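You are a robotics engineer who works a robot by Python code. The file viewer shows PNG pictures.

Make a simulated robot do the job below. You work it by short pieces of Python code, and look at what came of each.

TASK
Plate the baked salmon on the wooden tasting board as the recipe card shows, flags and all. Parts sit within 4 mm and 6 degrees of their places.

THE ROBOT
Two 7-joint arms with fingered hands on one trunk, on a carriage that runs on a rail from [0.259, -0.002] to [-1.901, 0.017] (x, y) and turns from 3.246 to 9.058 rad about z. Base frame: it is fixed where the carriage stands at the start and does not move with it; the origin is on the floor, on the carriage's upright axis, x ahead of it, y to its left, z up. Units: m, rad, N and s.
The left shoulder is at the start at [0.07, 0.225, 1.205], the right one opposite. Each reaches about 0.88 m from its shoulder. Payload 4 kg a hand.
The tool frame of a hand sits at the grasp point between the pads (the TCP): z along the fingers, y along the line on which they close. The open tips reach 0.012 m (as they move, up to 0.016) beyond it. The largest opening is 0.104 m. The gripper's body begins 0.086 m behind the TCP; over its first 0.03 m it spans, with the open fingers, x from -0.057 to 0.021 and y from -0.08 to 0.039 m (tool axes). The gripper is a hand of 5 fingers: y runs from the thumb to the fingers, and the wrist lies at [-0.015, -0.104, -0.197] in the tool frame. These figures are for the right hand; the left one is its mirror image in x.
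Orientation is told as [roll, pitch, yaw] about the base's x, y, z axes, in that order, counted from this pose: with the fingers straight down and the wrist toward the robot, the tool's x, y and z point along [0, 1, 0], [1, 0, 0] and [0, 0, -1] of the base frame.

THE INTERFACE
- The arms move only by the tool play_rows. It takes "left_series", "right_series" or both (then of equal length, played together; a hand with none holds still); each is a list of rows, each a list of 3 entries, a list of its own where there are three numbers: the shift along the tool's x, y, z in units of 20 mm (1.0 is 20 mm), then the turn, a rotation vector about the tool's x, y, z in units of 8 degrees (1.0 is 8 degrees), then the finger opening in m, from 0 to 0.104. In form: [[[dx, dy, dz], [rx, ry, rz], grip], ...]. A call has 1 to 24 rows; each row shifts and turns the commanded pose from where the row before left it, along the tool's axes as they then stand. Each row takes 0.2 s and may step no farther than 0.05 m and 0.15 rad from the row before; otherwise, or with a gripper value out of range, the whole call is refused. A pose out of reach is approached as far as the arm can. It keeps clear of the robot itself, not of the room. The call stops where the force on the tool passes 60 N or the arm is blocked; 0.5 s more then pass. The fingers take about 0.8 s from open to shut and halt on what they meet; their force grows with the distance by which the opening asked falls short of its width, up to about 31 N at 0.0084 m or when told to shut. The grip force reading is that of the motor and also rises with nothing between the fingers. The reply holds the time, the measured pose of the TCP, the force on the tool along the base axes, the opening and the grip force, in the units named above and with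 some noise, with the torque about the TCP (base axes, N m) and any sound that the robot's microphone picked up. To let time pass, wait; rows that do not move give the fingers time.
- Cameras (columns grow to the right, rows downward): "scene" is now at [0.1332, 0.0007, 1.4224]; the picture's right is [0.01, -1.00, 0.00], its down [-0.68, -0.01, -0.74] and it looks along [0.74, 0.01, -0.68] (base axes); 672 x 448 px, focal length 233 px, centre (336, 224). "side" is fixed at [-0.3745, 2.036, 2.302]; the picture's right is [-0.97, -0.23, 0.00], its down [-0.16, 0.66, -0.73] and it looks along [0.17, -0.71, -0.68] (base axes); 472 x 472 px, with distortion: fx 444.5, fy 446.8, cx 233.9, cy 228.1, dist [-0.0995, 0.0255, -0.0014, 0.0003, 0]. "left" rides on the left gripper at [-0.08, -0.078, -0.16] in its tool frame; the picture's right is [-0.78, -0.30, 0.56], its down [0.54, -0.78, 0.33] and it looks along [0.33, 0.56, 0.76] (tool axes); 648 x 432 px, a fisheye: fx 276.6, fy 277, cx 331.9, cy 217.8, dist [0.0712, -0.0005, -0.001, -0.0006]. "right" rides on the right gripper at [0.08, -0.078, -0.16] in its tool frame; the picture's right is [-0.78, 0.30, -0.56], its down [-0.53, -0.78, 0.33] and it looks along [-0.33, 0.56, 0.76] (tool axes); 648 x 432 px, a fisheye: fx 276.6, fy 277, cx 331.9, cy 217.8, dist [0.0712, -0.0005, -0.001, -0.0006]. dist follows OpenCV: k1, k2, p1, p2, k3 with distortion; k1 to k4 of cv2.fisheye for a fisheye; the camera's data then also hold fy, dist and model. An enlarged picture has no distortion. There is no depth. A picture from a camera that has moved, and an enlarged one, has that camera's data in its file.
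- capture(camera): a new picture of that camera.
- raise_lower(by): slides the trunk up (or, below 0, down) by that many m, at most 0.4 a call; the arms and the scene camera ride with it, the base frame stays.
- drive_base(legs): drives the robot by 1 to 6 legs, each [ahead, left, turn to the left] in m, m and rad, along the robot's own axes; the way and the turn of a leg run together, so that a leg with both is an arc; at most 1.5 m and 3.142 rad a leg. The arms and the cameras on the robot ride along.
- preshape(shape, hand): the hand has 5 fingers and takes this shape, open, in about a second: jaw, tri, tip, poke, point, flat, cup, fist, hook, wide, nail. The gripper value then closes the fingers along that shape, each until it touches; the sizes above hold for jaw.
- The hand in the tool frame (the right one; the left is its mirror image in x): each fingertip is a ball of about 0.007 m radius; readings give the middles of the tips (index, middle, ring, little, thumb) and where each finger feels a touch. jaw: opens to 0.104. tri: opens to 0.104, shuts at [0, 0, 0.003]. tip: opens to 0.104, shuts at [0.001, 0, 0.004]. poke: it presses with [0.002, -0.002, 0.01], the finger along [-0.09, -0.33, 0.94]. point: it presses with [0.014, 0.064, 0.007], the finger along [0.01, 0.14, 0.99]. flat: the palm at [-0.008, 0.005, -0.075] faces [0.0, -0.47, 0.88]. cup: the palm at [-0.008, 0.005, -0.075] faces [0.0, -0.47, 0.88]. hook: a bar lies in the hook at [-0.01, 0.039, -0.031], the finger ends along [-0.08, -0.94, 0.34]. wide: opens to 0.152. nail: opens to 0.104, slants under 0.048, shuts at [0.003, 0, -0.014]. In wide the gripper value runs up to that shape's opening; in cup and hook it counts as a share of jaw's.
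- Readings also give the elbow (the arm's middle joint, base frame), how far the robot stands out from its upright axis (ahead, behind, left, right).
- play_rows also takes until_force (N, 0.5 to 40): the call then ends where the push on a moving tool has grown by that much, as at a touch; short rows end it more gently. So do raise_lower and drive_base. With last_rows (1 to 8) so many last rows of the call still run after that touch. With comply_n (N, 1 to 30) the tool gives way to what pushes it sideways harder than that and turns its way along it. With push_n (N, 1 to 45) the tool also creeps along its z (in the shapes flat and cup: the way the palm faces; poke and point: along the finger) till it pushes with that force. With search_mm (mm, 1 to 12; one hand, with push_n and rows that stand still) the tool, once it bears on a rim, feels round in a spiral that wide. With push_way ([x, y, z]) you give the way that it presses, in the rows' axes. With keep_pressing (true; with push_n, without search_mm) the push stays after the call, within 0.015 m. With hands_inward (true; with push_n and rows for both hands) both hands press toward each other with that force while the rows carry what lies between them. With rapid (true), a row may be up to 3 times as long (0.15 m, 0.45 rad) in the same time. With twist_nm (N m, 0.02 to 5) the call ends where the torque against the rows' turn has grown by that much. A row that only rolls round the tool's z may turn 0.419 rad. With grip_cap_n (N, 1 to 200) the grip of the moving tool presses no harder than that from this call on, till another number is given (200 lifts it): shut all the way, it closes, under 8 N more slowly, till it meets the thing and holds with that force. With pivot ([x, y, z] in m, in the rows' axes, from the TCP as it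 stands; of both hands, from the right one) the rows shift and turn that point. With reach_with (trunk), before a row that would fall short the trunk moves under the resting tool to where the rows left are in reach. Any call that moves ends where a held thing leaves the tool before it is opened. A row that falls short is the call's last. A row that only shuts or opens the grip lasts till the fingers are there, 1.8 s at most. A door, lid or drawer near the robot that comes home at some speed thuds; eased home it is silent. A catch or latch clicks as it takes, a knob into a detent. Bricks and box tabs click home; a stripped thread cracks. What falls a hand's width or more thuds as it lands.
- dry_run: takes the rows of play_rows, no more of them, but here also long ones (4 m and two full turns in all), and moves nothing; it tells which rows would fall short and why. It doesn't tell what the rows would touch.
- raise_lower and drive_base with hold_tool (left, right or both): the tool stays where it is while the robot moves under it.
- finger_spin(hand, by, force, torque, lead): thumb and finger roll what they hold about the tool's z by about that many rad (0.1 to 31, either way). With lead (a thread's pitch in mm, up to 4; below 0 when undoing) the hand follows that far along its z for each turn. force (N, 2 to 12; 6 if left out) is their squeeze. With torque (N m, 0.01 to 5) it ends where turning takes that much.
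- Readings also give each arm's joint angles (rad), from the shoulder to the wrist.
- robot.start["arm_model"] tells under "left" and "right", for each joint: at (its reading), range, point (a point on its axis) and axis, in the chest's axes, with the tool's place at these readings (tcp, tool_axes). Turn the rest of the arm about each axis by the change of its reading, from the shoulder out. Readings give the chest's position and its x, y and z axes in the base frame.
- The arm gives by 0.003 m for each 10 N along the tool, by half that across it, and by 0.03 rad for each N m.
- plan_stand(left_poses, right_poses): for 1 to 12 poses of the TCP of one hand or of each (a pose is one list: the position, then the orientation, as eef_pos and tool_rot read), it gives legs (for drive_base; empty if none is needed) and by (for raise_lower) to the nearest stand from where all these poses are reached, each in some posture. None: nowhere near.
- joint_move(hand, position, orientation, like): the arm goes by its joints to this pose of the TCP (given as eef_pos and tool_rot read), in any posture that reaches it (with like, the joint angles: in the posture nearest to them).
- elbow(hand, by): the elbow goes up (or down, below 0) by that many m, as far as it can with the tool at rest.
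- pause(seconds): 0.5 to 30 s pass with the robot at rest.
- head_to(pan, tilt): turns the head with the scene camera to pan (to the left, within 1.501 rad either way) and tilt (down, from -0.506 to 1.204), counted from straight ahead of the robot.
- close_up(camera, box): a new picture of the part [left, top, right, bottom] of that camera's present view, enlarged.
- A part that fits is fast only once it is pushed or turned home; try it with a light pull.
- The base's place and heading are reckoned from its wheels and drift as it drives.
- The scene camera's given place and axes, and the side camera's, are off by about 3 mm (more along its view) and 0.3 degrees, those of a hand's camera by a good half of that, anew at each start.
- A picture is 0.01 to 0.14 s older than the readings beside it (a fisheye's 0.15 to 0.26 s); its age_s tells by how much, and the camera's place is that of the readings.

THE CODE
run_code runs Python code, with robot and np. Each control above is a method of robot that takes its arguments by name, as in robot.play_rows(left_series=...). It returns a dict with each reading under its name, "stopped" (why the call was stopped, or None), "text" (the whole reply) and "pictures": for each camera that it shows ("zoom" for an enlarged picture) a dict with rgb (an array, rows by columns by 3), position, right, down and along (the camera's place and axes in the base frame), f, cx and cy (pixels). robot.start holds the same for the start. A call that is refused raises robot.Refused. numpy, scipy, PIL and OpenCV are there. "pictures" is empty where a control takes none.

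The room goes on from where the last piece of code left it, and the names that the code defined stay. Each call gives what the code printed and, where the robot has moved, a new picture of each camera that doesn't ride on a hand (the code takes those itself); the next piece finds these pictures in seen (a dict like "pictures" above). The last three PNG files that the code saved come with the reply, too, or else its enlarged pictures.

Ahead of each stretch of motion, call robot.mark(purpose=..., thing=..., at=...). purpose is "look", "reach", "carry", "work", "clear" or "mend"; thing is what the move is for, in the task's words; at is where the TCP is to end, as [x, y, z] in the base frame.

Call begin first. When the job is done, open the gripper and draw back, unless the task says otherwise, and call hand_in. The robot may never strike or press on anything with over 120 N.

Request:
begin()

```text
The code runs in /workdir/runs/start0.
time: 0.0
left_eef_pos: [0.5952, 0.1921, 1.115]
left_tool_rot: [0.0, 0.004, 0.002]
left_force: [-0.2, -0.6, 0.5]
left_moment: [0.04, 0.0, 0.02]
left_gripper_width: 0.1034
left_grip_force: 0.1
left_shape: jaw
left_fingertips: [[-0.0058, 0.0579, 0.0029], [0.0114, 0.0583, 0.0039], [0.0276, 0.06, 0.0], [0.0431, 0.0572, -0.0196], [-0.0004, -0.0586, 0.0013]]
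left_joint angles: [1.154, 0.571, -0.637, 1.831, 0.775, -1.871, 0.712]
left_elbow: [0.3458, 0.3992, 1.0996]
right_eef_pos: [0.4442, -0.2732, 1.203]
right_tool_rot: [0.001, -0.001, 0.0]
right_force: [-0.2, -0.8, 0.3]
right_moment: [0.01, 0.02, 0.01]
right_gripper_width: 0.1035
right_grip_force: 0.0
right_shape: jaw
right_fingertips: [[0.0059, 0.0583, 0.0034], [-0.0109, 0.0595, 0.0035], [-0.0275, 0.0586, -0.0001], [-0.0426, 0.0568, -0.0182], [0.0001, -0.059, 0.0019]]
right_joint angles: [1.466, 1.087, -0.705, 2.189, -1.742, 1.895, -2.213]
right_elbow: [0.2405, -0.5216, 1.2009]
trunk travel left (down, up): [-0.7, 0.24]
robot x, y, heading: [-0.0002, 0.0025, -0.005]
stands out: [0.671, 2.122, 0.478, 0.599]
chest position: [0.0005, -0.0, 1.2055]
chest axes: [[1.0, 0.0, 0.0], [0.0, 1.0, 0.0], [0.0, 0.0, 1.0]]
head pan, tilt: [0.009, 0.745]
at 0 s; pictures: scene, side
```

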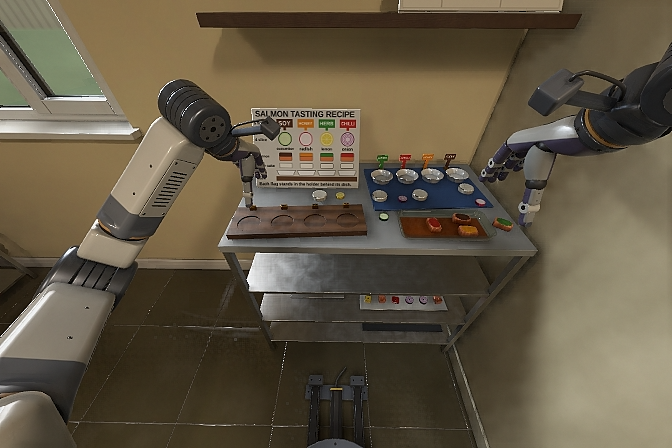

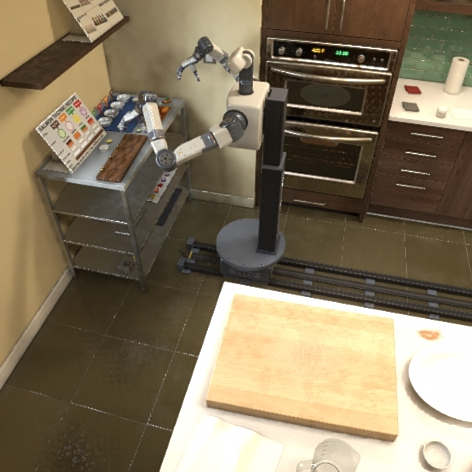

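```python
import numpy as np, cv2, json, os
from PIL import Image
print(robot.start.keys())
print(robot.start['arm_model'])
def save(p,name):
    Image.fromarray(np.asarray(p['rgb'])).save(name)
r=robot.close_up(camera='scene',box=[245,100,370,195]); z1=r['pictures']['zoom']; save(z1,'z1.png'); print({k:v for k,v in z1.items() if k!='rgb'}, z1['rgb'].shape)
r=robot.close_up(camera='scene',box=[355,140,530,250]); z2=r['pictures']['zoom']; save(z2,'z2.png')
r=robot.close_up(camera='scene',box=[220,160,380,255]); z3=r['pictures']['zoom']; save(z3,'z3.png')
```

```text
dict_keys(['stopped', 'text', 'time', 'left_eef_pos', 'left_tool_rot', 'left_force', 'left_moment', 'left_gripper_width', 'left_grip_force', 'left_shape', 'left_fingertips', 'left_joint angles', 'left_elbow', 'right_eef_pos', 'right_tool_rot', 'right_force', 'right_moment', 'right_gripper_width', 'right_grip_force', 'right_shape', 'right_fingertips', 'right_joint angles', 'right_elbow', 'trunk travel left (down, up)', 'robot x, y, heading', 'stands out', 'chest position', 'chest axes', 'head pan, tilt', 'pictures', 'arm_model'])
{'left': {'at': [1.15384, 0.5702, -0.63739, 1.83033, 0.77562, -1.87134, 0.71122], 'range': [[-1.15192, 2.96706], [-0.40143, 2.56563], [-2.56563, 2.56563], [0.03491, 2.51327], [-2.86234, 2.86234], [-2.00713, 2.00713], [-3.00197, 3.00197]], 'point': [[0.07, 0.155, 0.0], [0.07, 0.225, 0.0], [0.1485, 0.2801, -0.0348], [0.344, 0.3985, -0.1038], [0.4031, 0.3426, -0.0385], [0.4904, 0.2071, 0.1078], [0.5234, 0.2071, 0.0638]], 'axis': [[0.0, -1.0, 0.0], [0.4049, 0.0, 0.9144], [-0.7697, -0.5399, 0.3408], [0.1557, -0.6764, -0.7198], [-0.4008, 0.6228, -0.6719], [-0.521, -0.7582, -0.392], [-0.6011, -0.0001, 0.7992]], 'slides': [False, False, False, False, False, False, False], 'tcp': [0.5946, 0.1921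, -0.0896], 'tool_axes': [[-0.0009, 1.0, -0.0005], [1.0, 0.0009, -0.0009], [-0.0009, -0.0005, -1.0]]}, 'right': {'at': [1.46608, 1.08751, -0.70476, 2.18864, -1.74236, 1.89525, -2.21395], 'range': [[-1.15192, 2.96706], [-0.40143, 2.56563], [-2.56563, 2.56563], [0.03491, 2.51327], [-2.86234, 2.86234], [-2.00713, 2.00713], [-3.00197, 3.00197]], 'point': [[0.07, -0.155, 0.0], [0.07, -0.225, 0.0], [0.1171, -0.3153, -0.005], [0.2401, -0.52, -0.0025], [0.282, -0.4533, 0.0659], [0.339, -0.2883, 0.1957], [0.3721, -0.2883, 0.1518]], 'axis': [[0.0, -1.0, 0.0], [-0.1044, 0.0, -0.9945], [0.4622, -0.8855, -0.0485], [-0.6032, -0.354, 0.7147], [0.2621, 0.7583, 0.5968], [-0.6392, 0.5997, -0.4813], [0.6017, 0.0002, -0.7987]], 'slides': [False, False, False, False, False, False, False], 'tcp': [0.4434, -0.2733, -0.0015], 'tool_axes': [[-0.0001, 1.0, 0.0002], [1.0, 0.0001, -0.0002], [-0.0002, 0.0002, -1.0]]}}
{'position': array([1.3320e-01, 7.0000e-04, 1.4224e+00]), 'right': array([ 0.0082, -1.    ,  0.    ]), 'down': array([-0.6779, -0.0056, -0.7351]), 'along': array([ 0.7351,  0.0061, -0.678 ]), 'f': 1099.9, 'cx': 470.4, 'cy': 584.8, 'age_s': 0.038} (448, 672, 3)
at 0 s; pictures: z1.png, z2.png, z3.png
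```

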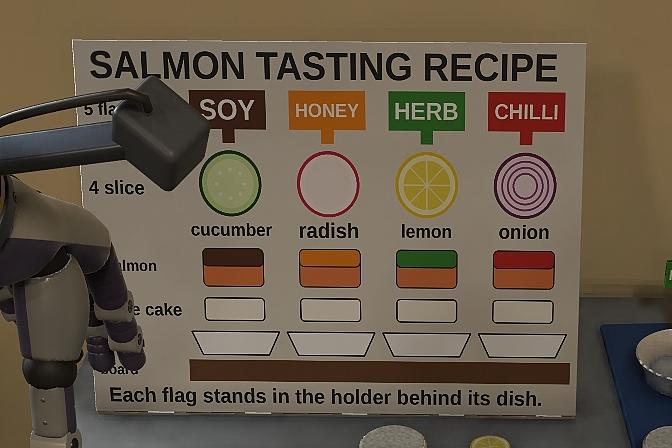

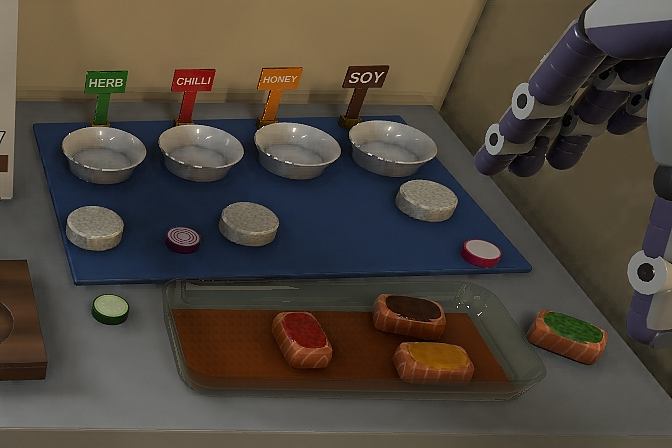

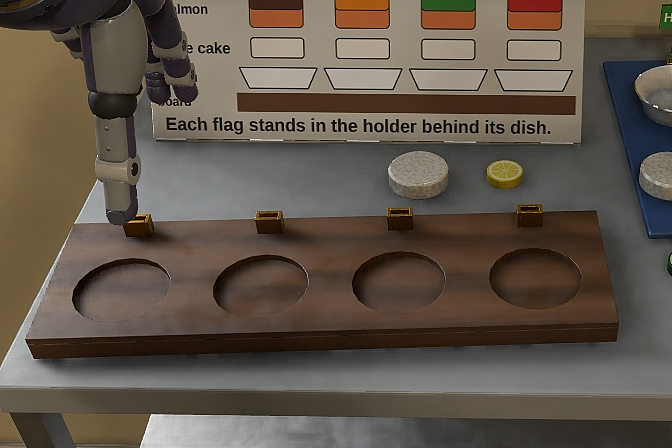

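```python
r=robot.close_up(camera='scene',box=[345,280,465,340]); save(r['pictures']['zoom'],'z1.png')
r=robot.close_up(camera='side',box=[30,80,130,180]); save(r['pictures']['zoom'],'z2.png')
r=robot.close_up(camera='side',box=[80,80,190,190]); save(r['pictures']['zoom'],'z3.png')
```

```text
at 0 s; pictures: z1.png, z2.png, z3.png
```

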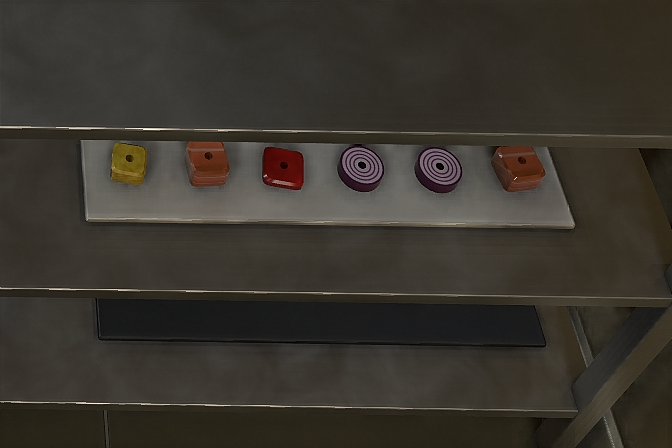

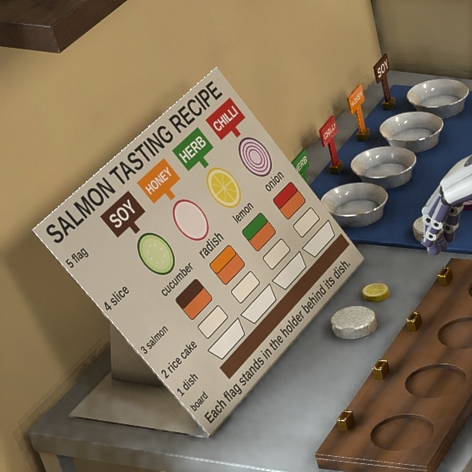

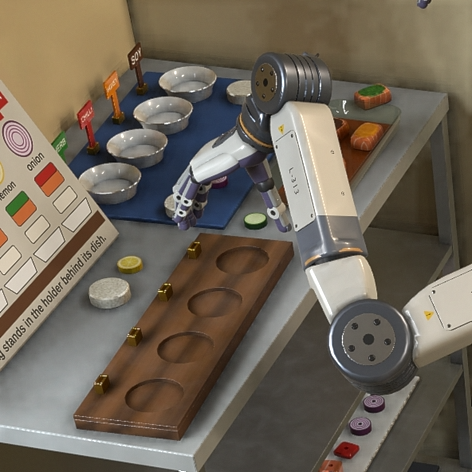

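```python
r=robot.capture(camera='left'); pl0=r['pictures']['left']; save(pl0,'l.png'); print({k:v for k,v in pl0.items() if k!='rgb'})
r=robot.capture(camera='right'); pr0=r['pictures']['right']; save(pr0,'r.png'); print({k:v for k,v in pr0.items() if k!='rgb'})
print({k:v for k,v in robot.start['pictures']['scene'].items() if k!='rgb'})
print({k:v for k,v in robot.start['pictures']['side'].items() if k!='rgb'})
```

```text
{'position': array([0.5181, 0.1106, 1.2754]), 'right': array([-0.2958, -0.7764, -0.5565]), 'down': array([-0.7779,  0.5338, -0.3314]), 'along': array([ 0.5544,  0.3349, -0.762 ]), 'f': 276.6, 'cx': 331.9, 'cy': 217.8, 'fy': 277.0, 'dist': array([ 0.0712, -0.0005, -0.001 , -0.0006]), 'model': 'fisheye', 'age_s': 0.228}
{'position': array([ 0.3659, -0.1935,  1.3647]), 'right': array([ 0.297 , -0.7766,  0.5555]), 'down': array([-0.7767, -0.535 , -0.3327]), 'along': array([ 0.5555, -0.3327, -0.762 ]), 'f': 276.6, 'cx': 331.9, 'cy': 217.8, 'fy': 277.0, 'dist': array([ 0.0712, -0.0005, -0.001 , -0.0006]), 'model': 'fisheye', 'age_s': 0.166}
{'position': array([1.3320e-01, 7.0000e-04, 1.4224e+00]), 'right': array([ 0.0082, -1.    ,  0.    ]), 'down': array([-0.6779, -0.0056, -0.7351]), 'along': array([ 0.7351,  0.0061, -0.678 ]), 'f': 233.2, 'cx': 336.0, 'cy': 224.0, 'age_s': 0.038}
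{'position': array([-0.3745,  2.036 ,  2.302 ]), 'right': array([-0.9729, -0.2314,  0.    ]), 'down': array([-0.1577,  0.6629, -0.7319]), 'along': array([ 0.1694, -0.712 , -0.6814]), 'f': 444.5, 'cx': 233.9, 'cy': 228.1, 'fy': 446.8, 'dist': array([-0.0995,  0.0255, -0.0014,  0.0003,  0.    ]), 'model': 'radial', 'age_s': 0.052}
at 0 s; pictures: l.png, r.png
```

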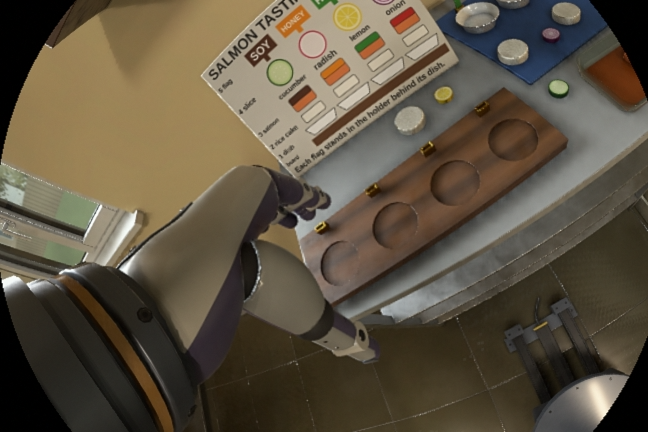

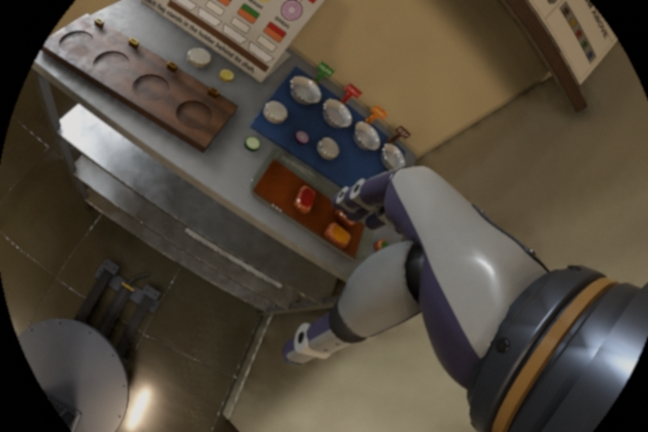

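```python
import pickle
from scipy.spatial.transform import Rotation as Rot
from scipy.optimize import least_squares
PICS={}
def Rcam(p): 
    M=np.array([p['right'],p['down'],p['along']],float)
    u,s,vt=np.linalg.svd(M); return u@vt
def ray(p,uv):
    u,v=uv; fx=p['f']; fy=p.get('fy',fx)
    x=(u-p['cx'])/fx; y=(v-p['cy'])/fy
    m=p.get('model')
    if m=='fisheye':
        q=cv2.fisheye.undistortPoints(np.array([[[x,y]]],float),np.eye(3),np.array(p['dist'],float))[0,0]; x,y=q
    elif m=='radial':
        q=cv2.undistortPoints(np.array([[[x,y]]],float),np.eye(3),np.array(p['dist'],float))[0,0]; x,y=q
    d=Rcam(p).T@np.array([x,y,1.]); return np.array(p['position'],float),d/np.linalg.norm(d)
def proj(p,X):
    X=np.atleast_2d(np.array(X,float)); c=(X-p['position'])@Rcam(p).T
    fx=p['f']; fy=p.get('fy',fx); m=p.get('model')
    x=c[:,0]/c[:,2]; y=c[:,1]/c[:,2]
    if m=='fisheye':
        rr=np.hypot(c[:,0],c[:,1]); th=np.arctan2(rr,c[:,2]); k=p['dist']
        td=th*(1+k[0]*th**2+k[1]*th**4+k[2]*th**6+k[3]*th**8)
        x=c[:,0]/np.maximum(rr,1e-12)*td; y=c[:,1]/np.maximum(rr,1e-12)*td
    elif m=='radial':
        k=p['dist']; r2=x*x+y*y; s=1+k[0]*r2+k[1]*r2*r2+k[4]*r2**3
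        x,y=x*s+2*k[2]*x*y+k[3]*(r2+2*x*x), y*s+k[2]*(r2+2*y*y)+2*k[3]*x*y
    return np.stack([fx*x+p['cx'],fy*y+p['cy']],1)
def onz(p,uv,z):
    o,d=ray(p,uv); return o+d*(z-o[2])/d[2]
def tri(*obs):
    A=np.zeros((3,3)); b=np.zeros(3); rs=[ray(p,uv) for p,uv in obs]
    for o,d in rs:
        P=np.eye(3)-np.outer(d,d); A+=P; b+=P@o
    X=np.linalg.solve(A,b)
    return X,[float(np.linalg.norm(np.cross(X-o,d))) for o,d in rs]
def zoom(cam,box,name=None,file=None):
    r=robot.close_up(camera=cam,box=[int(round(b)) for b in box]); p=r['pictures']['zoom']
    if name: PICS[name]=p
    if file: save(p,file)
    return p
np.set_printoptions(precision=4,suppress=True,linewidth=150)
a=zoom('left',[290,70,590,310],'L0board','a.png'); print({k:v for k,v in a.items() if k!='rgb'})
a=zoom('right',[20,0,260,160],'R0board','b.png')
a=zoom('right',[230,50,430,270],'R0parts','c.png')
```

```text
{'position': array([0.5181, 0.1106, 1.2754]), 'right': array([-0.2958, -0.7764, -0.5565]), 'down': array([-0.7779,  0.5338, -0.3314]), 'along': array([ 0.5544,  0.3349, -0.762 ]), 'f': 423.2, 'cx': 69.6, 'cy': 393.0, 'age_s': 0.228}
at 0 s; pictures: a.png, b.png, c.png
```

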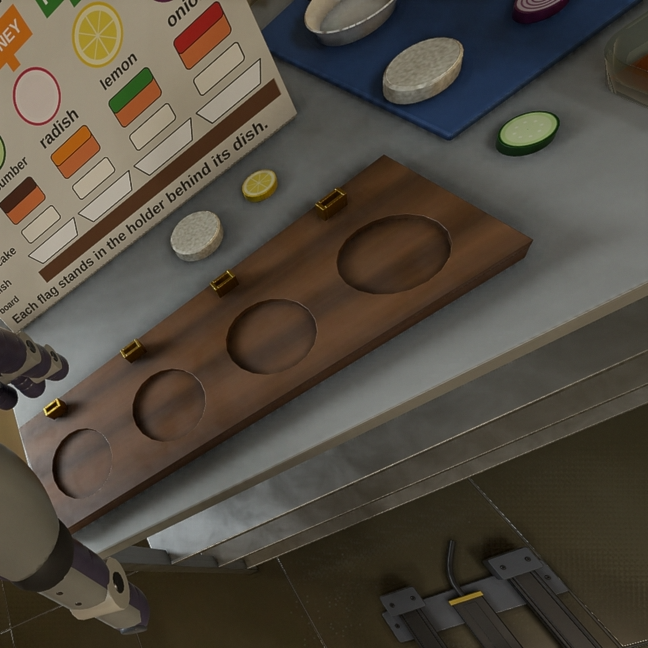

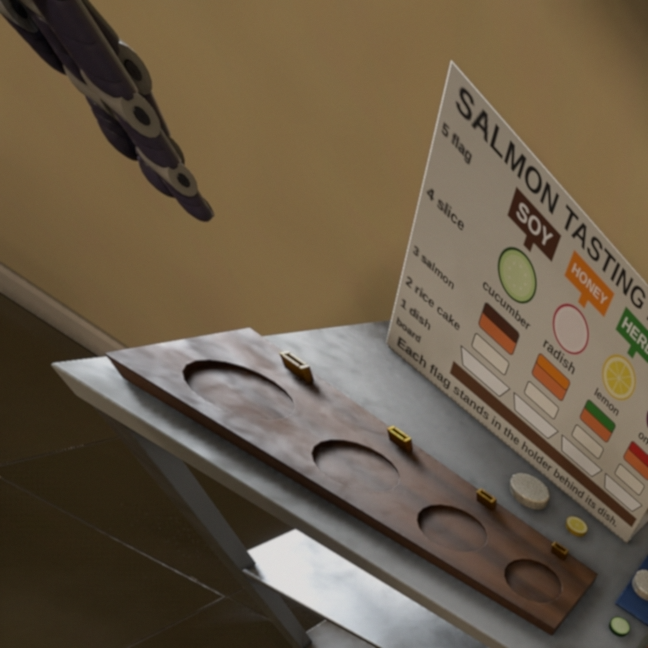

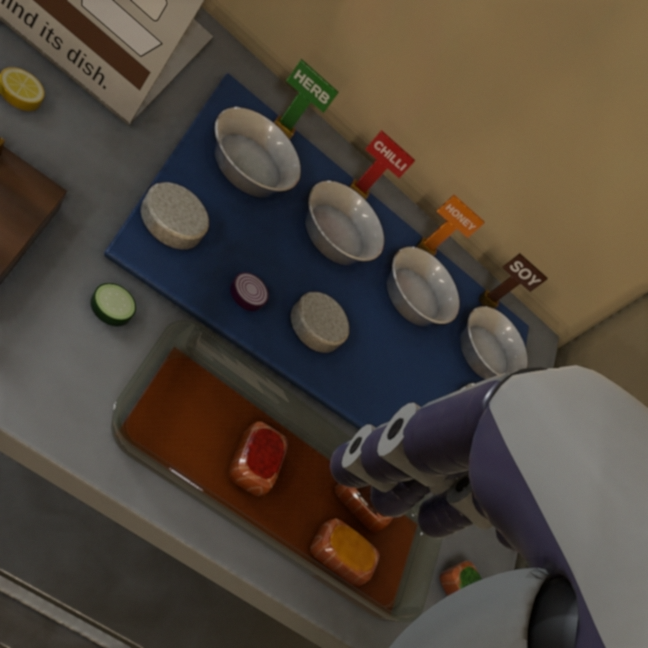

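```python
a=zoom('scene',[220,180,332,255],'S_b1','a.png')
a=zoom('scene',[290,178,402,253],'S_b2','b.png')
a=zoom('scene',[355,145,467,220],'S_m1','c.png')
```

```text
at 0 s; pictures: a.png, b.png, c.png
```

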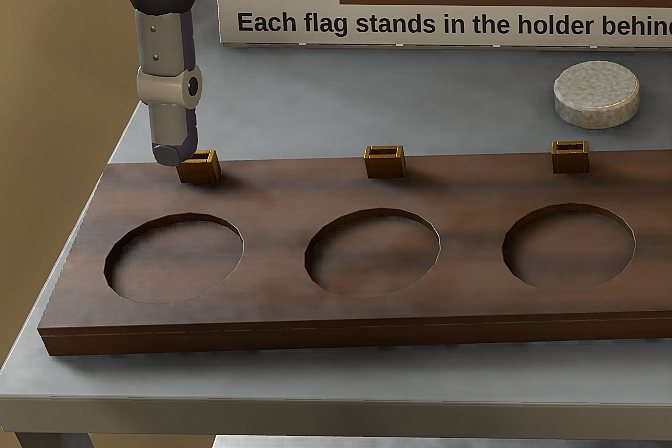

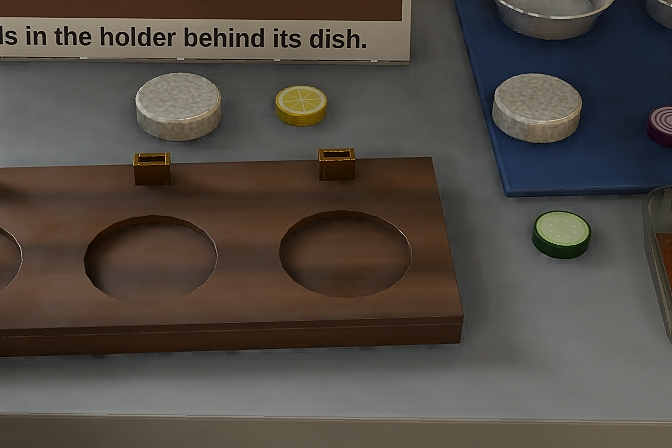

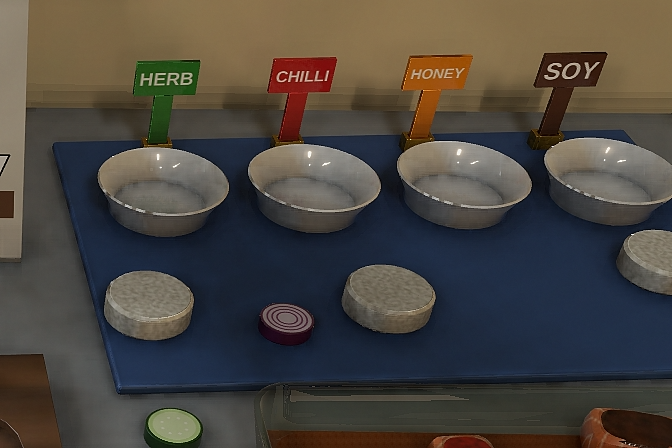

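```python
a=zoom('scene',[405,145,517,220],'S_m2','a.png')
a=zoom('scene',[415,185,527,260],'S_t','b.png')
a=zoom('left',[430,0,648,140],'L0mat','c.png')
```

```text
at 0 s; pictures: a.png, b.png, c.png
```

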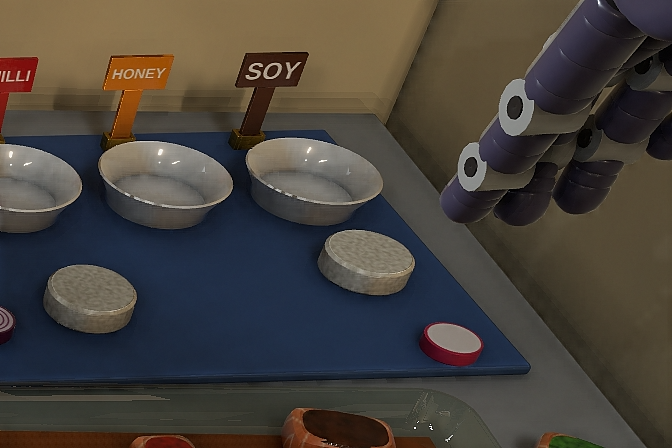

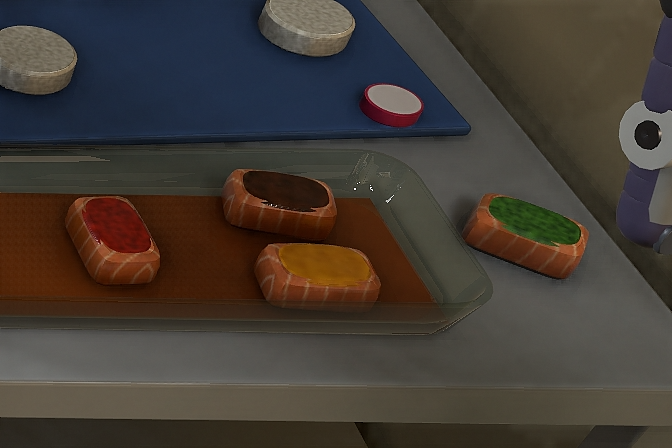

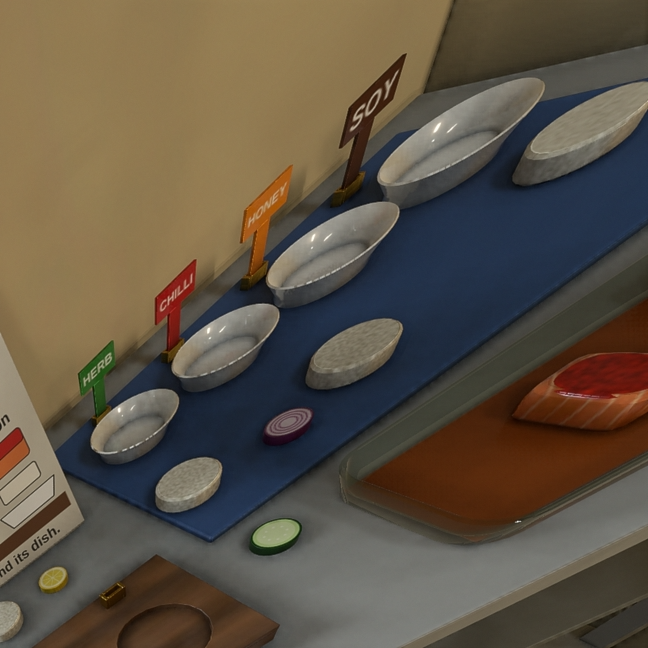

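```python
P=PICS
F={
'bNR':[('S_b2',(463,316)),('L0board',(532,239)),('R0board',(555,627))],
'bFR':[('S_b2',(431,157)),('L0board',(386,155)),('R0board',(597,575)),('R0parts',(66,192))],
'bNL':[('S_b1',(38,328)),('R0board',(106,354))],
'bFL':[('S_b1',(105,164)),('R0board',(249,328))],
'lemon':[('S_b2',(301,99)),('L0board',(260,183)),('R0parts',(21,85))],
'cuc':[('S_b2',(562,228)),('L0board',(528,129)),('R0parts',(115,301))],
'onion':[('S_m1',(287,318)),('R0parts',(251,290)),('L0mat',(289,422))],
'matNL':[('S_b2',(505,191)),('L0board',(449,134)),('R0parts',(106,253))],
'rice0':[('S_b2',(178,95)),('L0board',(196,231))],
'rice1':[('S_b2',(537,96)),('L0board',(424,63)),('R0parts',(175,210))],
'rice2':[('S_m1',(389,287)),('L0mat',(356,346)),('R0parts',(322,318))],
'herbTL':[('S_m1',(137,61)),('L0mat',(79,370)),('R0parts',(302,60))],
'herbTR':[('S_m1',(200,60)),('L0mat',(113,340)),('R0parts',(339,92))],
'soyTL':[('S_m1',(544,53)),('L0mat',(349,107)),('R0parts',(521,254))],
'soyTR':[('S_m1',(607,52)),('L0mat',(405,54)),('R0parts',(547,278))],
'cardBR':[('S_b2',(410,62)),('L0board',(297,113)),('R0parts',(131,122))],
}
for k,v in F.items():
    X,e=tri(*[(P[n],uv) for n,uv in v]); print(k,X,np.array(e)*1000)
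```

```text
bNR [ 0.6701 -0.0972  0.9026] [4.0906 3.0483 1.6626]
bFR [ 0.8045 -0.0906  0.9042] [3.7779 2.9054 0.5695 0.8362]
bNL [0.6447 0.3495 0.9032] [1.3253 1.3253]
bFL [0.7841 0.3593 0.9017] [1.4211 1.4211]
lemon [ 0.8784 -0.012   0.8943] [3.8284 3.0853 0.8308]
cuc [ 0.755  -0.1645  0.8911] [3.904  2.8272 1.1536]
onion [ 0.8498 -0.2488  0.8995] [4.2929 1.5939 2.803 ]
matNL [ 0.7952 -0.1371  0.8869] [5.0521 4.5781 0.9225]
rice0 [0.8688 0.0668 0.9038] [3.9369 3.9369]
rice1 [ 0.8579 -0.1605  0.9116] [3.5658 2.9166 0.9847]
rice2 [ 0.8678 -0.3152  0.91  ] [3.8163 2.1819 1.8559]
herbTL [ 1.0634 -0.173   0.9691] [5.8992 3.9986 2.2028]
herbTR [ 1.0656 -0.2173  0.9682] [4.8171 2.1343 2.7985]
soyTL [ 1.0827 -0.4697  0.9664] [5.7791 2.188  3.7098]
soyTR [ 1.0797 -0.5113  0.9684] [4.3418 1.5341 2.8409]
cardBR [ 0.9348 -0.0868  0.8873] [5.0712 3.1672 2.2675]
at 0 s; pictures: none, as the robot has not moved
```

```python
S0=robot.start['pictures']['scene']; PICS['S0']=S0; PICS['L0']=pl0; PICS['R0']=pr0; PICS['side0']=robot.start['pictures']['side']
a=zoom('scene',[400,290,560,448],'S_fl','a.png')
a=zoom('scene',[440,0,672,300],'S_wall','b.png')
a=zoom('side',[60,0,330,300],'side_big','c.png')
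for n,uv,z in [('dish1',(163,180),.915),('dish2',(314,177),.915),('dish3',(464,174),.915),('dish4',(609,171),.915),('dL',(98,180),.915),('dR',(229,180),.915)]:
    print(n,onz(P['S_m1'],uv,z))
for n,uv,z in [('rice3',(367,252),.908),('radish',(452,338),.897),('tabFR',(376,114),.883),('tabR',(590,355),.883)]:
    print(n,onz(P['S_m2'],uv,z))
for n,uv,z in [('chilli',(116,223),.91),('soy',(285,189),.91),('honey',(323,263),.91),('herb',(535,218),.905),('edge',(300,382),.883),('edgeR',(671,315),.883)]:
    print(n,onz(P['S_t'],uv,z))
for n,uv,z in [('w1',(174,257),.903),('w2',(372,252),.903),('w3',(569,246),.903),('wl',(104,257),.903),('wr',(244,257),.903)]:
    print(n,onz(P['S_b1'],uv,z))
print(onz(P['S_b2'],(345,254),.903))
for uv in [(447,350),(487,448),(200,268)]: print(onz(S0,uv,0))
```

```text
dish1 [ 0.9842 -0.1834  0.915 ]
dish2 [ 0.9891 -0.2893  0.915 ]
dish3 [ 0.994 -0.395  0.915]
dish4 [ 0.9988 -0.4979  0.915 ]
dL [ 0.9838 -0.1383  0.915 ]
dR [ 0.9846 -0.2293  0.915 ]
rice3 [ 0.9083 -0.5039  0.908 ]
radish [ 0.8299 -0.5293  0.897 ]
tabFR [ 1.141  -0.6137  0.883 ]
tabR [ 0.8315 -0.6222  0.883 ]
chilli [ 0.6995 -0.3153  0.91  ]
soy [ 0.7287 -0.4187  0.91  ]
honey [ 0.6688 -0.4155  0.91  ]
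herb [ 0.711  -0.5518  0.905 ]
edge [ 0.6088 -0.3896  0.883 ]
edgeR [ 0.6582 -0.6077  0.883 ]
w1 [0.6987 0.2928 0.903 ]
w2 [0.7037 0.1842 0.903 ]
w3 [0.7096 0.0753 0.903 ]
wl [0.6984 0.3315 0.903 ]
wr [0.699  0.2542 0.903 ]
[ 0.7138 -0.0329  0.903 ]
[ 0.6263 -0.625   0.    ]
[ 0.2249 -0.664   0.    ]
[1.1824 1.0252 0.    ]
at 0 s; pictures: a.png, b.png, c.png
```

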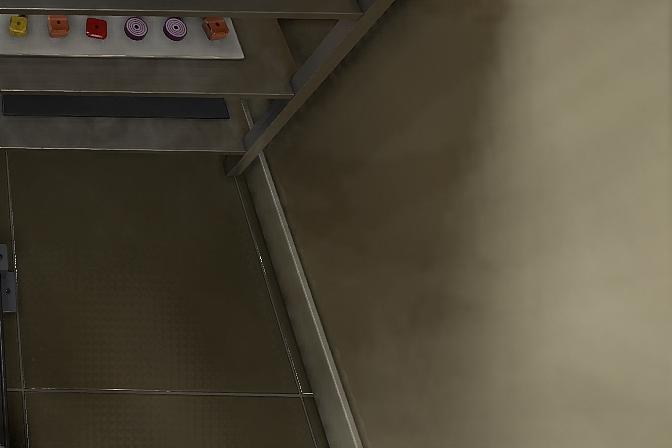

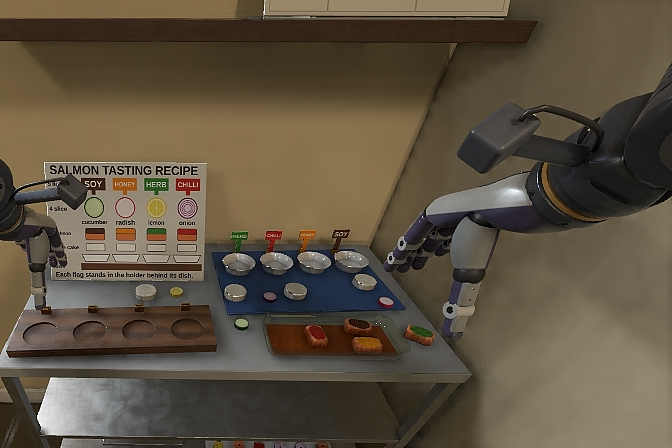

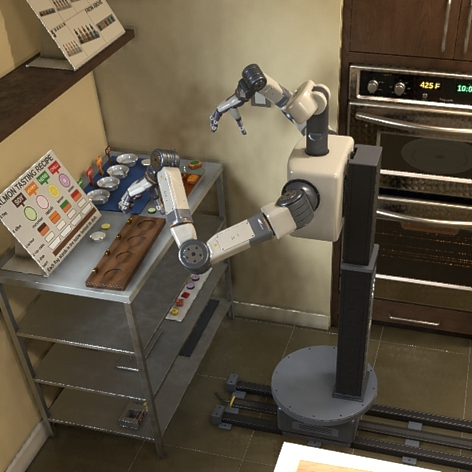

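```python
for uv in [(249,180),(315,394),(332,447)]: print('floor/skirting',onz(P['S_fl'],uv,0))
for uv in [(263,157),(360,447)]: print('skirt top',onz(P['S_fl'],uv,0.08),onz(P['S_fl'],uv,0.1))
# wall corner line
for uv in [(369,244),(455,45)]:
    o,d=ray(P['S_wall'],uv); 
    for x in (1.15,1.17,1.2): print(o+d*(x-o[0])/d[0])
# side view
for uv in [(235,316),(330,330)]: print(onz(P['side_big'],uv,0))
print('shelf',tri((P['S_wall'],(537,21)),(P['side_big'],(134,30))))
print('cardTR',tri((P['S_wall'],(207,163)),(P['side_big'],(59,145))))
print('cardTL',tri((P['S_wall'],(44,163)),(P['R0board'],(451,60))))
for uv in [(30,393),(105,403)]: print('back wall floor',onz(P['S_wall'],uv,0))
print(robot.start['text'])
```

```text
floor/skirting [ 0.6083 -0.6317  0.    ]
floor/skirting [ 0.2881 -0.6273  0.    ]
floor/skirting [ 0.2258 -0.6274  0.    ]
skirt top [ 0.6225 -0.6371  0.08  ] [ 0.6152 -0.6276  0.1   ]
skirt top [ 0.221  -0.6332  0.08  ] [ 0.2197 -0.6237  0.1   ]
[ 1.15   -0.6246  0.8818]
[ 1.17   -0.6369  0.8712]
[ 1.2    -0.6553  0.8552]
[ 1.15   -0.6279  1.3702]
[ 1.17   -0.6403  1.3692]
[ 1.2    -0.6588  1.3677]
[ 0.6087 -0.6287  0.    ]
[ 0.092  -0.6331  0.    ]
shelf (array([ 0.9332, -0.617 ,  1.4152]), [0.0029480090565106387, 0.002948009056510672])
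cardTR (array([ 1.0433, -0.0838,  1.1603]), [0.006882680293178616, 0.006882680293178259])
cardTL (array([1.0891, 0.3331, 1.1434]), [0.004168731061195797, 0.004168731061195468])
back wall floor [1.2299 0.7242 0.    ]
back wall floor [1.1711 0.333  0.    ]
time: 0.0
left_eef_pos: [0.5952, 0.1921, 1.115]
left_tool_rot: [0.0, 0.004, 0.002]
left_force: [-0.2, -0.6, 0.5]
left_moment: [0.04, 0.0, 0.02]
left_gripper_width: 0.1034
left_grip_force: 0.1
left_shape: jaw
left_fingertips: [[-0.0058, 0.0579, 0.0029], [0.0114, 0.0583, 0.0039], [0.0276, 0.06, 0.0], [0.0431, 0.0572, -0.0196], [-0.0004, -0.0586, 0.0013]]
left_joint angles: [1.154, 0.571, -0.637, 1.831, 0.775, -1.871, 0.712]
left_elbow: [0.3458, 0.3992, 1.0996]
right_eef_pos: [0.4442, -0.2732, 1.203]
right_tool_rot: [0.001, -0.001, 0.0]
right_force: [-0.2, -0.8, 0.3]
right_moment: [0.01, 0.02, 0.01]
right_gripper_width: 0.1035
right_grip_force: 0.0
right_shape: jaw
right_fingertips: [[0.0059, 0.0583, 0.0034], [-0.0109, 0.0595, 0.0035], [-0.0275, 0.0586, -0.0001], [-0.0426, 0.0568, -0.0182], [0.0001, -0.059, 0.0019]]
right_joint angles: [1.466, 1.087, -0.705, 2.189, -1.742, 1.895, -2.213]
right_elbow: [0.2405, -0.5216, 1.2009]
trunk travel left (down, up): [-0.7, 0.24]
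robot x, y, heading: [-0.0002, 0.0025, -0.005]
stands out: [0.671, 2.122, 0.478, 0.599]
chest position: [0.0005, -0.0, 1.2055]
chest axes: [[1.0, 0.0, 0.0], [0.0, 1.0, 0.0], [0.0, 0.0, 1.0]]
head pan, tilt: [0.009, 0.745]
at 0 s; pictures: none, as the robot has not moved
```

```python
AM=robot.start['arm_model']
R0=np.array([[0,1,0],[1,0,0],[0,0,-1.]]).T
def Rtool(rpy): return Rot.from_euler('xyz',rpy).as_matrix()@R0
def rpy_of(R): return Rot.from_matrix(R@R0.T).as_euler('xyz')
def rod(a,t):
    K=np.array([[0,-a[2],a[1]],[a[2],0,-a[0]],[-a[1],a[0],0]]); return np.eye(3)+np.sin(t)*K+(1-np.cos(t))*K@K
class Arm:
    def __init__(s,h):
        m=AM[h]; s.q0=np.array(m['at']); s.rng=np.array(m['range']); s.p=np.array(m['point']); s.a=np.array(m['axis']); s.a/=np.linalg.norm(s.a,axis=1)[:,None]
        s.tcp=np.array(m['tcp']); u,_,vt=np.linalg.svd(np.array(m['tool_axes']).T); s.R=u@vt
    def fk(s,q):
        R=np.eye(3); t=np.zeros(3); pts=[]; ax=[]
        for i in range(7):
            pts.append(R@s.p[i]+t); ax.append(R@s.a[i])
            Ri=rod(s.a[i],q[i]-s.q0[i]); t=R@(s.p[i]-Ri@s.p[i])+t; R=R@Ri
        return R@s.tcp+t,R@s.R,np.array(pts),np.array(ax)
    def ik(s,p,R,q,it=60,marg=0.03,center=0.0):
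        q=np.array(q,float)
        for k in range(it):
            x,Rx,pts,ax=s.fk(q)
            e=np.r_[p-x,0.3*Rot.from_matrix(R@Rx.T).as_rotvec()]
            if np.linalg.norm(e)<1e-4 and (center==0 or k>25): break
            J=np.r_[np.cross(ax,x-pts).T,0.3*ax.T]
            Jp=J.T@np.linalg.inv(J@J.T+1e-4*np.eye(6))
            dq=Jp@e
            if center and k<25:
                mid=s.rng.mean(1); hw=(s.rng[:,1]-s.rng[:,0])/2
                g=-((q-mid)/hw)**3
                dq+=center*(np.eye(7)-Jp@J)@g
            dq*=min(1,0.3/max(1e-9,np.abs(dq).max()))
            q=np.clip(q+dq,s.rng[:,0]+marg,s.rng[:,1]-marg)
        return q,np.linalg.norm(e)
AR=Arm('right'); AL=Arm('left')
def Rz(a): return rod([0,0,1],a)
d2r=np.pi/180
def pose(yaw,pitch=0,roll=0):
    # pitch>0: fingers lean forward (away from the wrist side); yaw about the vertical
    return Rz(yaw*d2r)@rod([0,1,0],-pitch*d2r)@rod([1,0,0],roll*d2r)@R0
tests={'dish4':([1.0,-0.5,0.905],pose(-40)),'dish1':([.985,-0.185,0.905],pose(-40)),
'flag4':([1.08,-0.49,0.96],pose(3,20)),'flag4v':([1.08,-0.49,0.96],pose(3,0)),'flag1':([1.065,-0.195,0.96],pose(3,0)),
'w1_45':([.70,.293,.92],pose(45)),'w1_0':([.70,.293,.95],pose(3)),'h1':([.765,.296,.97],pose(3,20)),'w4_0':([.714,-.033,.95],pose(3)),'w4_-40':([.714,-.033,.92],pose(-40)),'w4_93':([.714,-.033,.95],pose(93)),
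'chilli-70':([.70,-.315,.90],pose(-70)),'chilli20':([.70,-.315,.90],pose(20)),'honey':([.669,-.415,.9],pose(-5)),'herb':([.711,-.552,.895],pose(-35)),'rice0':([.869,.067,.9],pose(20)),'cuc':([.755,-.165,.89],pose(0))}
for (bx,hd,cz) in [(0.255,0,1.2),(0.255,20,1.2),(0.255,30,1.2),(0.255,20,1.3)]:
    print('stand',bx,hd,cz)
    for k,(p,R) in tests.items():
        Rb=Rz(hd*d2r); pc=Rb.T@(np.array(p)-[bx,0,cz]); 
        q,e=AR.ik(pc,Rb.T@R,AR.q0,it=100,center=0.3)
        el=Rb@AR.fk(q)[2][3]+[bx,0,cz]
        print('  %-10s e=%.3f'%(k,e),np.round(q,2),'elbow',np.round(el,2))
```

```text
stand 0.255 0 1.2
  dish4      e=0.000 [ 1.45  0.7  -1.69  0.71 -2.    0.92 -2.21] elbow [ 0.6  -0.43  1.16]
  dish1      e=0.000 [ 1.55  0.34 -1.87  1.08 -2.11  1.26 -1.51] elbow [ 0.65 -0.32  1.19]
  flag4      e=0.293 [ 1.37  0.53 -0.85  0.17 -1.55  0.64 -2.97] elbow [ 0.62 -0.38  1.15]
  flag4v     e=0.201 [ 1.48  0.41 -1.25  0.1  -1.5   0.92 -2.97] elbow [ 0.64 -0.34  1.18]
  flag1      e=0.000 [ 1.52  0.3  -1.64  0.65 -1.76  0.88 -2.75] elbow [ 0.66 -0.31  1.18]
  w1_45      e=0.000 [ 1.59 -0.32 -1.84  1.35 -2.1   0.95 -2.  ] elbow [ 0.64 -0.1   1.2 ]
  w1_0       e=0.079 [ 1.44 -0.37 -1.63  1.21 -2.32  1.59 -1.49] elbow [ 0.63 -0.08  1.16]
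  h1         e=0.083 [ 1.36 -0.37 -1.64  1.18 -2.74  1.59 -1.51] elbow [ 0.63 -0.08  1.13]
  w4_0       e=0.000 [ 1.69  0.47 -1.87  2.19 -2.28  1.41 -1.34] elbow [ 0.64 -0.36  1.23]
  w4_-40     e=0.000 [ 1.83  0.14 -2.07  1.97 -1.9   1.57 -0.58] elbow [ 0.66 -0.25  1.28]
  w4_93      e=0.207 [ 1.14  0.62 -1.17  1.85 -1.57  1.22 -2.97] elbow [ 0.59 -0.41  1.09]
  chilli-70  e=0.000 [ 1.5   1.01 -1.84  2.18 -2.22  1.82 -0.72] elbow [ 0.52 -0.5   1.18]
  chilli20   e=0.000 [ 0.68  1.47 -1.    2.22 -2.16  0.78 -2.58] elbow [ 0.36 -0.56  1.17]
  honey      e=0.000 [ 0.47  1.74 -0.94  2.24 -2.39  0.68 -2.04] elbow [ 0.32 -0.56  1.24]
  herb       e=0.000 [ 0.48  1.66 -0.88  1.89 -2.3   0.84 -1.88] elbow [ 0.33 -0.56  1.22]
  rice0      e=0.000 [ 1.54  0.19 -1.84  1.44 -2.18  0.96 -1.96] elbow [ 0.66 -0.27  1.18]
  cuc        e=0.000 [ 1.27  0.9  -1.61  2.16 -2.52  1.3  -1.73] elbow [ 0.54 -0.48  1.13]
stand 0.255 20 1.2
  dish4      e=0.000 [ 1.11  1.33 -1.28  1.11 -2.15  0.99 -2.11] elbow [ 0.6  -0.46  1.16]
  dish1      e=0.000 [ 1.46  0.95 -1.7   1.5  -2.28  1.42 -1.41] elbow [ 0.69 -0.36  1.17]
  flag4      e=0.167 [ 0.82  1.22 -0.64  0.82 -1.57  0.6  -2.97] elbow [ 0.6  -0.45  1.12]
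  flag4v     e=0.218 [ 1.43  0.93 -1.09  0.15 -1.59  0.97 -2.97] elbow [ 0.69 -0.36  1.18]
  flag1      e=0.000 [ 1.48  0.98 -1.55  1.21 -1.98  0.95 -2.48] elbow [ 0.68 -0.37  1.18]
  w1_45      e=0.000 [ 1.61  0.11 -1.86  1.68 -2.23  1.08 -1.75] elbow [ 0.72 -0.09  1.21]
  w1_0       e=0.000 [ 1.78 -0.14 -1.94  1.53 -1.95  1.45 -1.1 ] elbow [ 0.68 -0.01  1.26]
  h1         e=0.000 [ 1.8  -0.18 -2.06  1.51 -2.21  1.52 -1.01] elbow [ 0.68 -0.    1.27]
  w4_0       e=0.000 [ 1.51  0.94 -1.73  2.47 -2.38  1.64 -1.3 ] elbow [ 0.69 -0.36  1.18]
  w4_-40     e=0.000 [ 1.8   0.57 -2.12  2.25 -1.94  1.71 -0.39] elbow [ 0.73 -0.25  1.26]
  w4_93      e=0.175 [ 0.85  1.13 -0.9   2.15 -1.56  1.13 -2.97] elbow [ 0.62 -0.43  1.1 ]
  chilli-70  e=0.000 [ 0.52  1.59 -0.95  2.41 -2.3   1.78 -0.68] elbow [ 0.53 -0.5   1.2 ]
  chilli20   e=0.000 [ 0.8   2.06 -1.49  2.35 -2.45  0.35 -2.19] elbow [ 0.41 -0.51  1.3 ]
  honey      e=0.000 [ 1.06  2.26 -1.76  2.31 -2.5   0.45 -2.01] elbow [ 0.33 -0.51  1.29]
  herb       e=0.000 [ 0.86  2.14 -1.63  1.96 -2.4   0.5  -1.63] elbow [ 0.38 -0.51  1.31]
  rice0      e=0.000 [ 1.44  0.72 -1.7   1.8  -2.36  1.14 -1.84] elbow [ 0.72 -0.29  1.16]
  cuc        e=0.000 [ 0.66  1.4  -1.07  2.4  -2.61  1.3  -1.65] elbow [ 0.56 -0.48  1.15]
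stand 0.255 30 1.2
  dish4      e=0.000 [ 0.57  1.62 -0.96  1.19 -1.99  0.84 -2.04] elbow [ 0.61 -0.45  1.21]
  dish1      e=0.000 [ 1.24  1.24 -1.45  1.65 -2.34  1.47 -1.41] elbow [ 0.69 -0.37  1.16]
  flag4      e=0.245 [ 0.59  1.55 -0.89  0.86 -0.85  0.41 -2.97] elbow [ 0.62 -0.44  1.19]
  flag4v     e=0.229 [ 1.27  1.22 -0.97  0.29 -1.56  1.   -2.97] elbow [ 0.7  -0.37  1.17]
  flag1      e=0.000 [ 1.27  1.28 -1.31  1.36 -2.03  1.   -2.47] elbow [ 0.69 -0.38  1.17]
  w1_45      e=0.000 [ 1.59  0.33 -1.84  1.84 -2.3   1.17 -1.67] elbow [ 0.76 -0.08  1.2 ]
  w1_0       e=0.000 [ 1.8   0.07 -1.98  1.69 -1.95  1.49 -0.99] elbow [0.72 0.   1.27]
  h1         e=0.000 [ 1.84  0.01 -2.11  1.67 -2.19  1.58 -0.9 ] elbow [0.71 0.02 1.28]
  w4_0       e=0.054 [ 1.27  1.21 -1.51  2.48 -2.44  1.72 -1.33] elbow [ 0.7  -0.36  1.16]
  w4_-40     e=0.000 [ 1.72  0.84 -2.06  2.39 -2.01  1.85 -0.35] elbow [ 0.76 -0.25  1.23]
  w4_93      e=0.181 [ 0.43  1.45 -0.56  2.27 -1.48  0.94 -2.97] elbow [ 0.63 -0.43  1.16]
  chilli-70  e=0.000 [ 0.17  1.98 -0.91  2.48 -2.25  1.39 -0.42] elbow [ 0.58 -0.44  1.32]
  chilli20   e=0.000 [ 0.97  2.31 -1.78  2.35 -2.43  0.24 -2.29] elbow [ 0.4  -0.48  1.32]
  honey      e=0.000 [ 1.11  2.51 -1.93  2.28 -2.45  0.32 -2.12] elbow [ 0.33 -0.47  1.31]
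  herb       e=0.000 [ 1.03  2.35 -1.87  1.94 -2.37  0.41 -1.73] elbow [ 0.38 -0.48  1.31]
  rice0      e=0.000 [ 1.29  0.99 -1.54  1.95 -2.42  1.22 -1.83] elbow [ 0.73 -0.3   1.14]
  cuc        e=0.003 [ 0.43  1.73 -1.03  2.48 -2.7   1.12 -1.38] elbow [ 0.59 -0.46  1.24]
stand 0.255 20 1.3
  dish4      e=0.000 [ 1.    1.21 -1.4   0.94 -2.15  0.76 -2.02] elbow [ 0.62 -0.44  1.23]
  dish1      e=0.000 [ 1.27  0.87 -1.71  1.36 -2.38  1.26 -1.32] elbow [ 0.69 -0.34  1.23]
  flag4      e=0.293 [ 0.75  0.98 -0.31  0.51 -1.57  0.58 -2.97] elbow [ 0.63 -0.4   1.17]
  flag4v     e=0.207 [ 1.17  0.9  -0.89  0.21 -1.61  0.85 -2.97] elbow [ 0.68 -0.36  1.22]
  flag1      e=0.000 [ 1.32  0.92 -1.59  1.11 -2.03  0.76 -2.42] elbow [ 0.69 -0.36  1.24]
  w1_45      e=0.000 [ 1.38  0.08 -1.9   1.56 -2.45  1.02 -1.73] elbow [ 0.71 -0.08  1.23]
  w1_0       e=0.000 [ 1.53 -0.16 -2.    1.43 -2.16  1.41 -1.06] elbow [ 0.68 -0.01  1.28]
  h1         e=0.000 [ 1.56 -0.21 -2.13  1.38 -2.41  1.5  -0.96] elbow [0.68 0.01 1.28]
  w4_0       e=0.000 [ 1.14  0.92 -1.71  2.34 -2.73  1.57 -1.32] elbow [ 0.67 -0.36  1.21]
  w4_-40     e=0.000 [ 1.51  0.54 -2.15  2.12 -2.21  1.69 -0.36] elbow [ 0.73 -0.24  1.27]
  w4_93      e=0.202 [ 1.17  1.15 -1.59  2.05 -1.6   0.72 -2.97] elbow [ 0.64 -0.42  1.24]
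  chilli-70  e=0.000 [ 0.53  1.43 -1.24  2.23 -2.53  1.66 -0.58] elbow [ 0.55 -0.49  1.25]
  chilli20   e=0.000 [ 1.35  1.88 -2.18  2.18 -2.83  0.39 -2.03] elbow [ 0.43 -0.53  1.31]
  honey      e=0.000 [ 1.52  2.15 -2.29  2.15 -2.8   0.49 -1.96] elbow [ 0.33 -0.52  1.3 ]
  herb       e=0.000 [ 1.14  1.95 -2.03  1.82 -2.76  0.5  -1.35] elbow [ 0.41 -0.53  1.34]
  rice0      e=0.000 [ 1.22  0.66 -1.7   1.66 -2.56  1.02 -1.79] elbow [ 0.71 -0.28  1.2 ]
  cuc        e=0.022 [ 0.49  1.28 -1.17  2.22 -2.83  1.17 -1.55] elbow [ 0.57 -0.47  1.2 ]
at 0 s; pictures: none, as the robot has not moved
```

```python
def crop(p,box,s=4,file=None,curves=(),pts=(),gain=1.0,grid=20):
    im=np.asarray(p['rgb']); l,t,r_,b=box
    M=np.array([[s,0,(-l+0.5)*s-0.5],[0,s,(-t+0.5)*s-0.5]],float)
    o=cv2.warpAffine(im,M,(int((r_-l)*s),int((b-t)*s)),flags=cv2.INTER_CUBIC)
    o=np.ascontiguousarray(np.clip(255*(o/255.)**(1/gain),0,255).astype(np.uint8))
    T=lambda uv:(np.array(uv,float)-[l,t]+0.5)*s-0.5
    if grid:
        for u in range(int(np.ceil(l/grid))*grid,int(r_),grid):
            x=int(round(T((u,0))[0])); cv2.line(o,(x,0),(x,8),(255,255,0),1); cv2.putText(o,str(u),(x+2,18),0,0.35,(255,255,0),1)
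        for v in range(int(np.ceil(t/grid))*grid,int(b),grid):
            y=int(round(T((0,v))[1])); cv2.line(o,(0,y),(8,y),(255,255,0),1); cv2.putText(o,str(v),(10,y+4),0,0.35,(255,255,0),1)
    for c in curves:
        for q in T(proj(p,c)): cv2.circle(o,(int(round(q[0]*8)),int(round(q[1]*8))),6,(0,255,255),-1,cv2.LINE_AA,3)
    for uv in pts:
        q=T(uv); cv2.circle(o,(int(round(q[0]*8)),int(round(q[1]*8))),10,(255,0,0),-1,cv2.LINE_AA,3)
    if file: Image.fromarray(o).save(file)
    return o
crop(P['S_m1'],(80,50,330,350),3.5,'a.png',gain=1.4)
crop(P['S_b2'],(260,70,480,350),4,'b.png',gain=1.4)
a=zoom('left',[455,85,545,175],'L0w4'); 
a=zoom('left',[440,0,540,80],'L0d1'); 
Image.fromarray(np.hstack([P['L0w4']['rgb'],P['L0d1']['rgb']])).save('c.png')
```

```text
at 0 s; pictures: a.png, b.png, c.png
```

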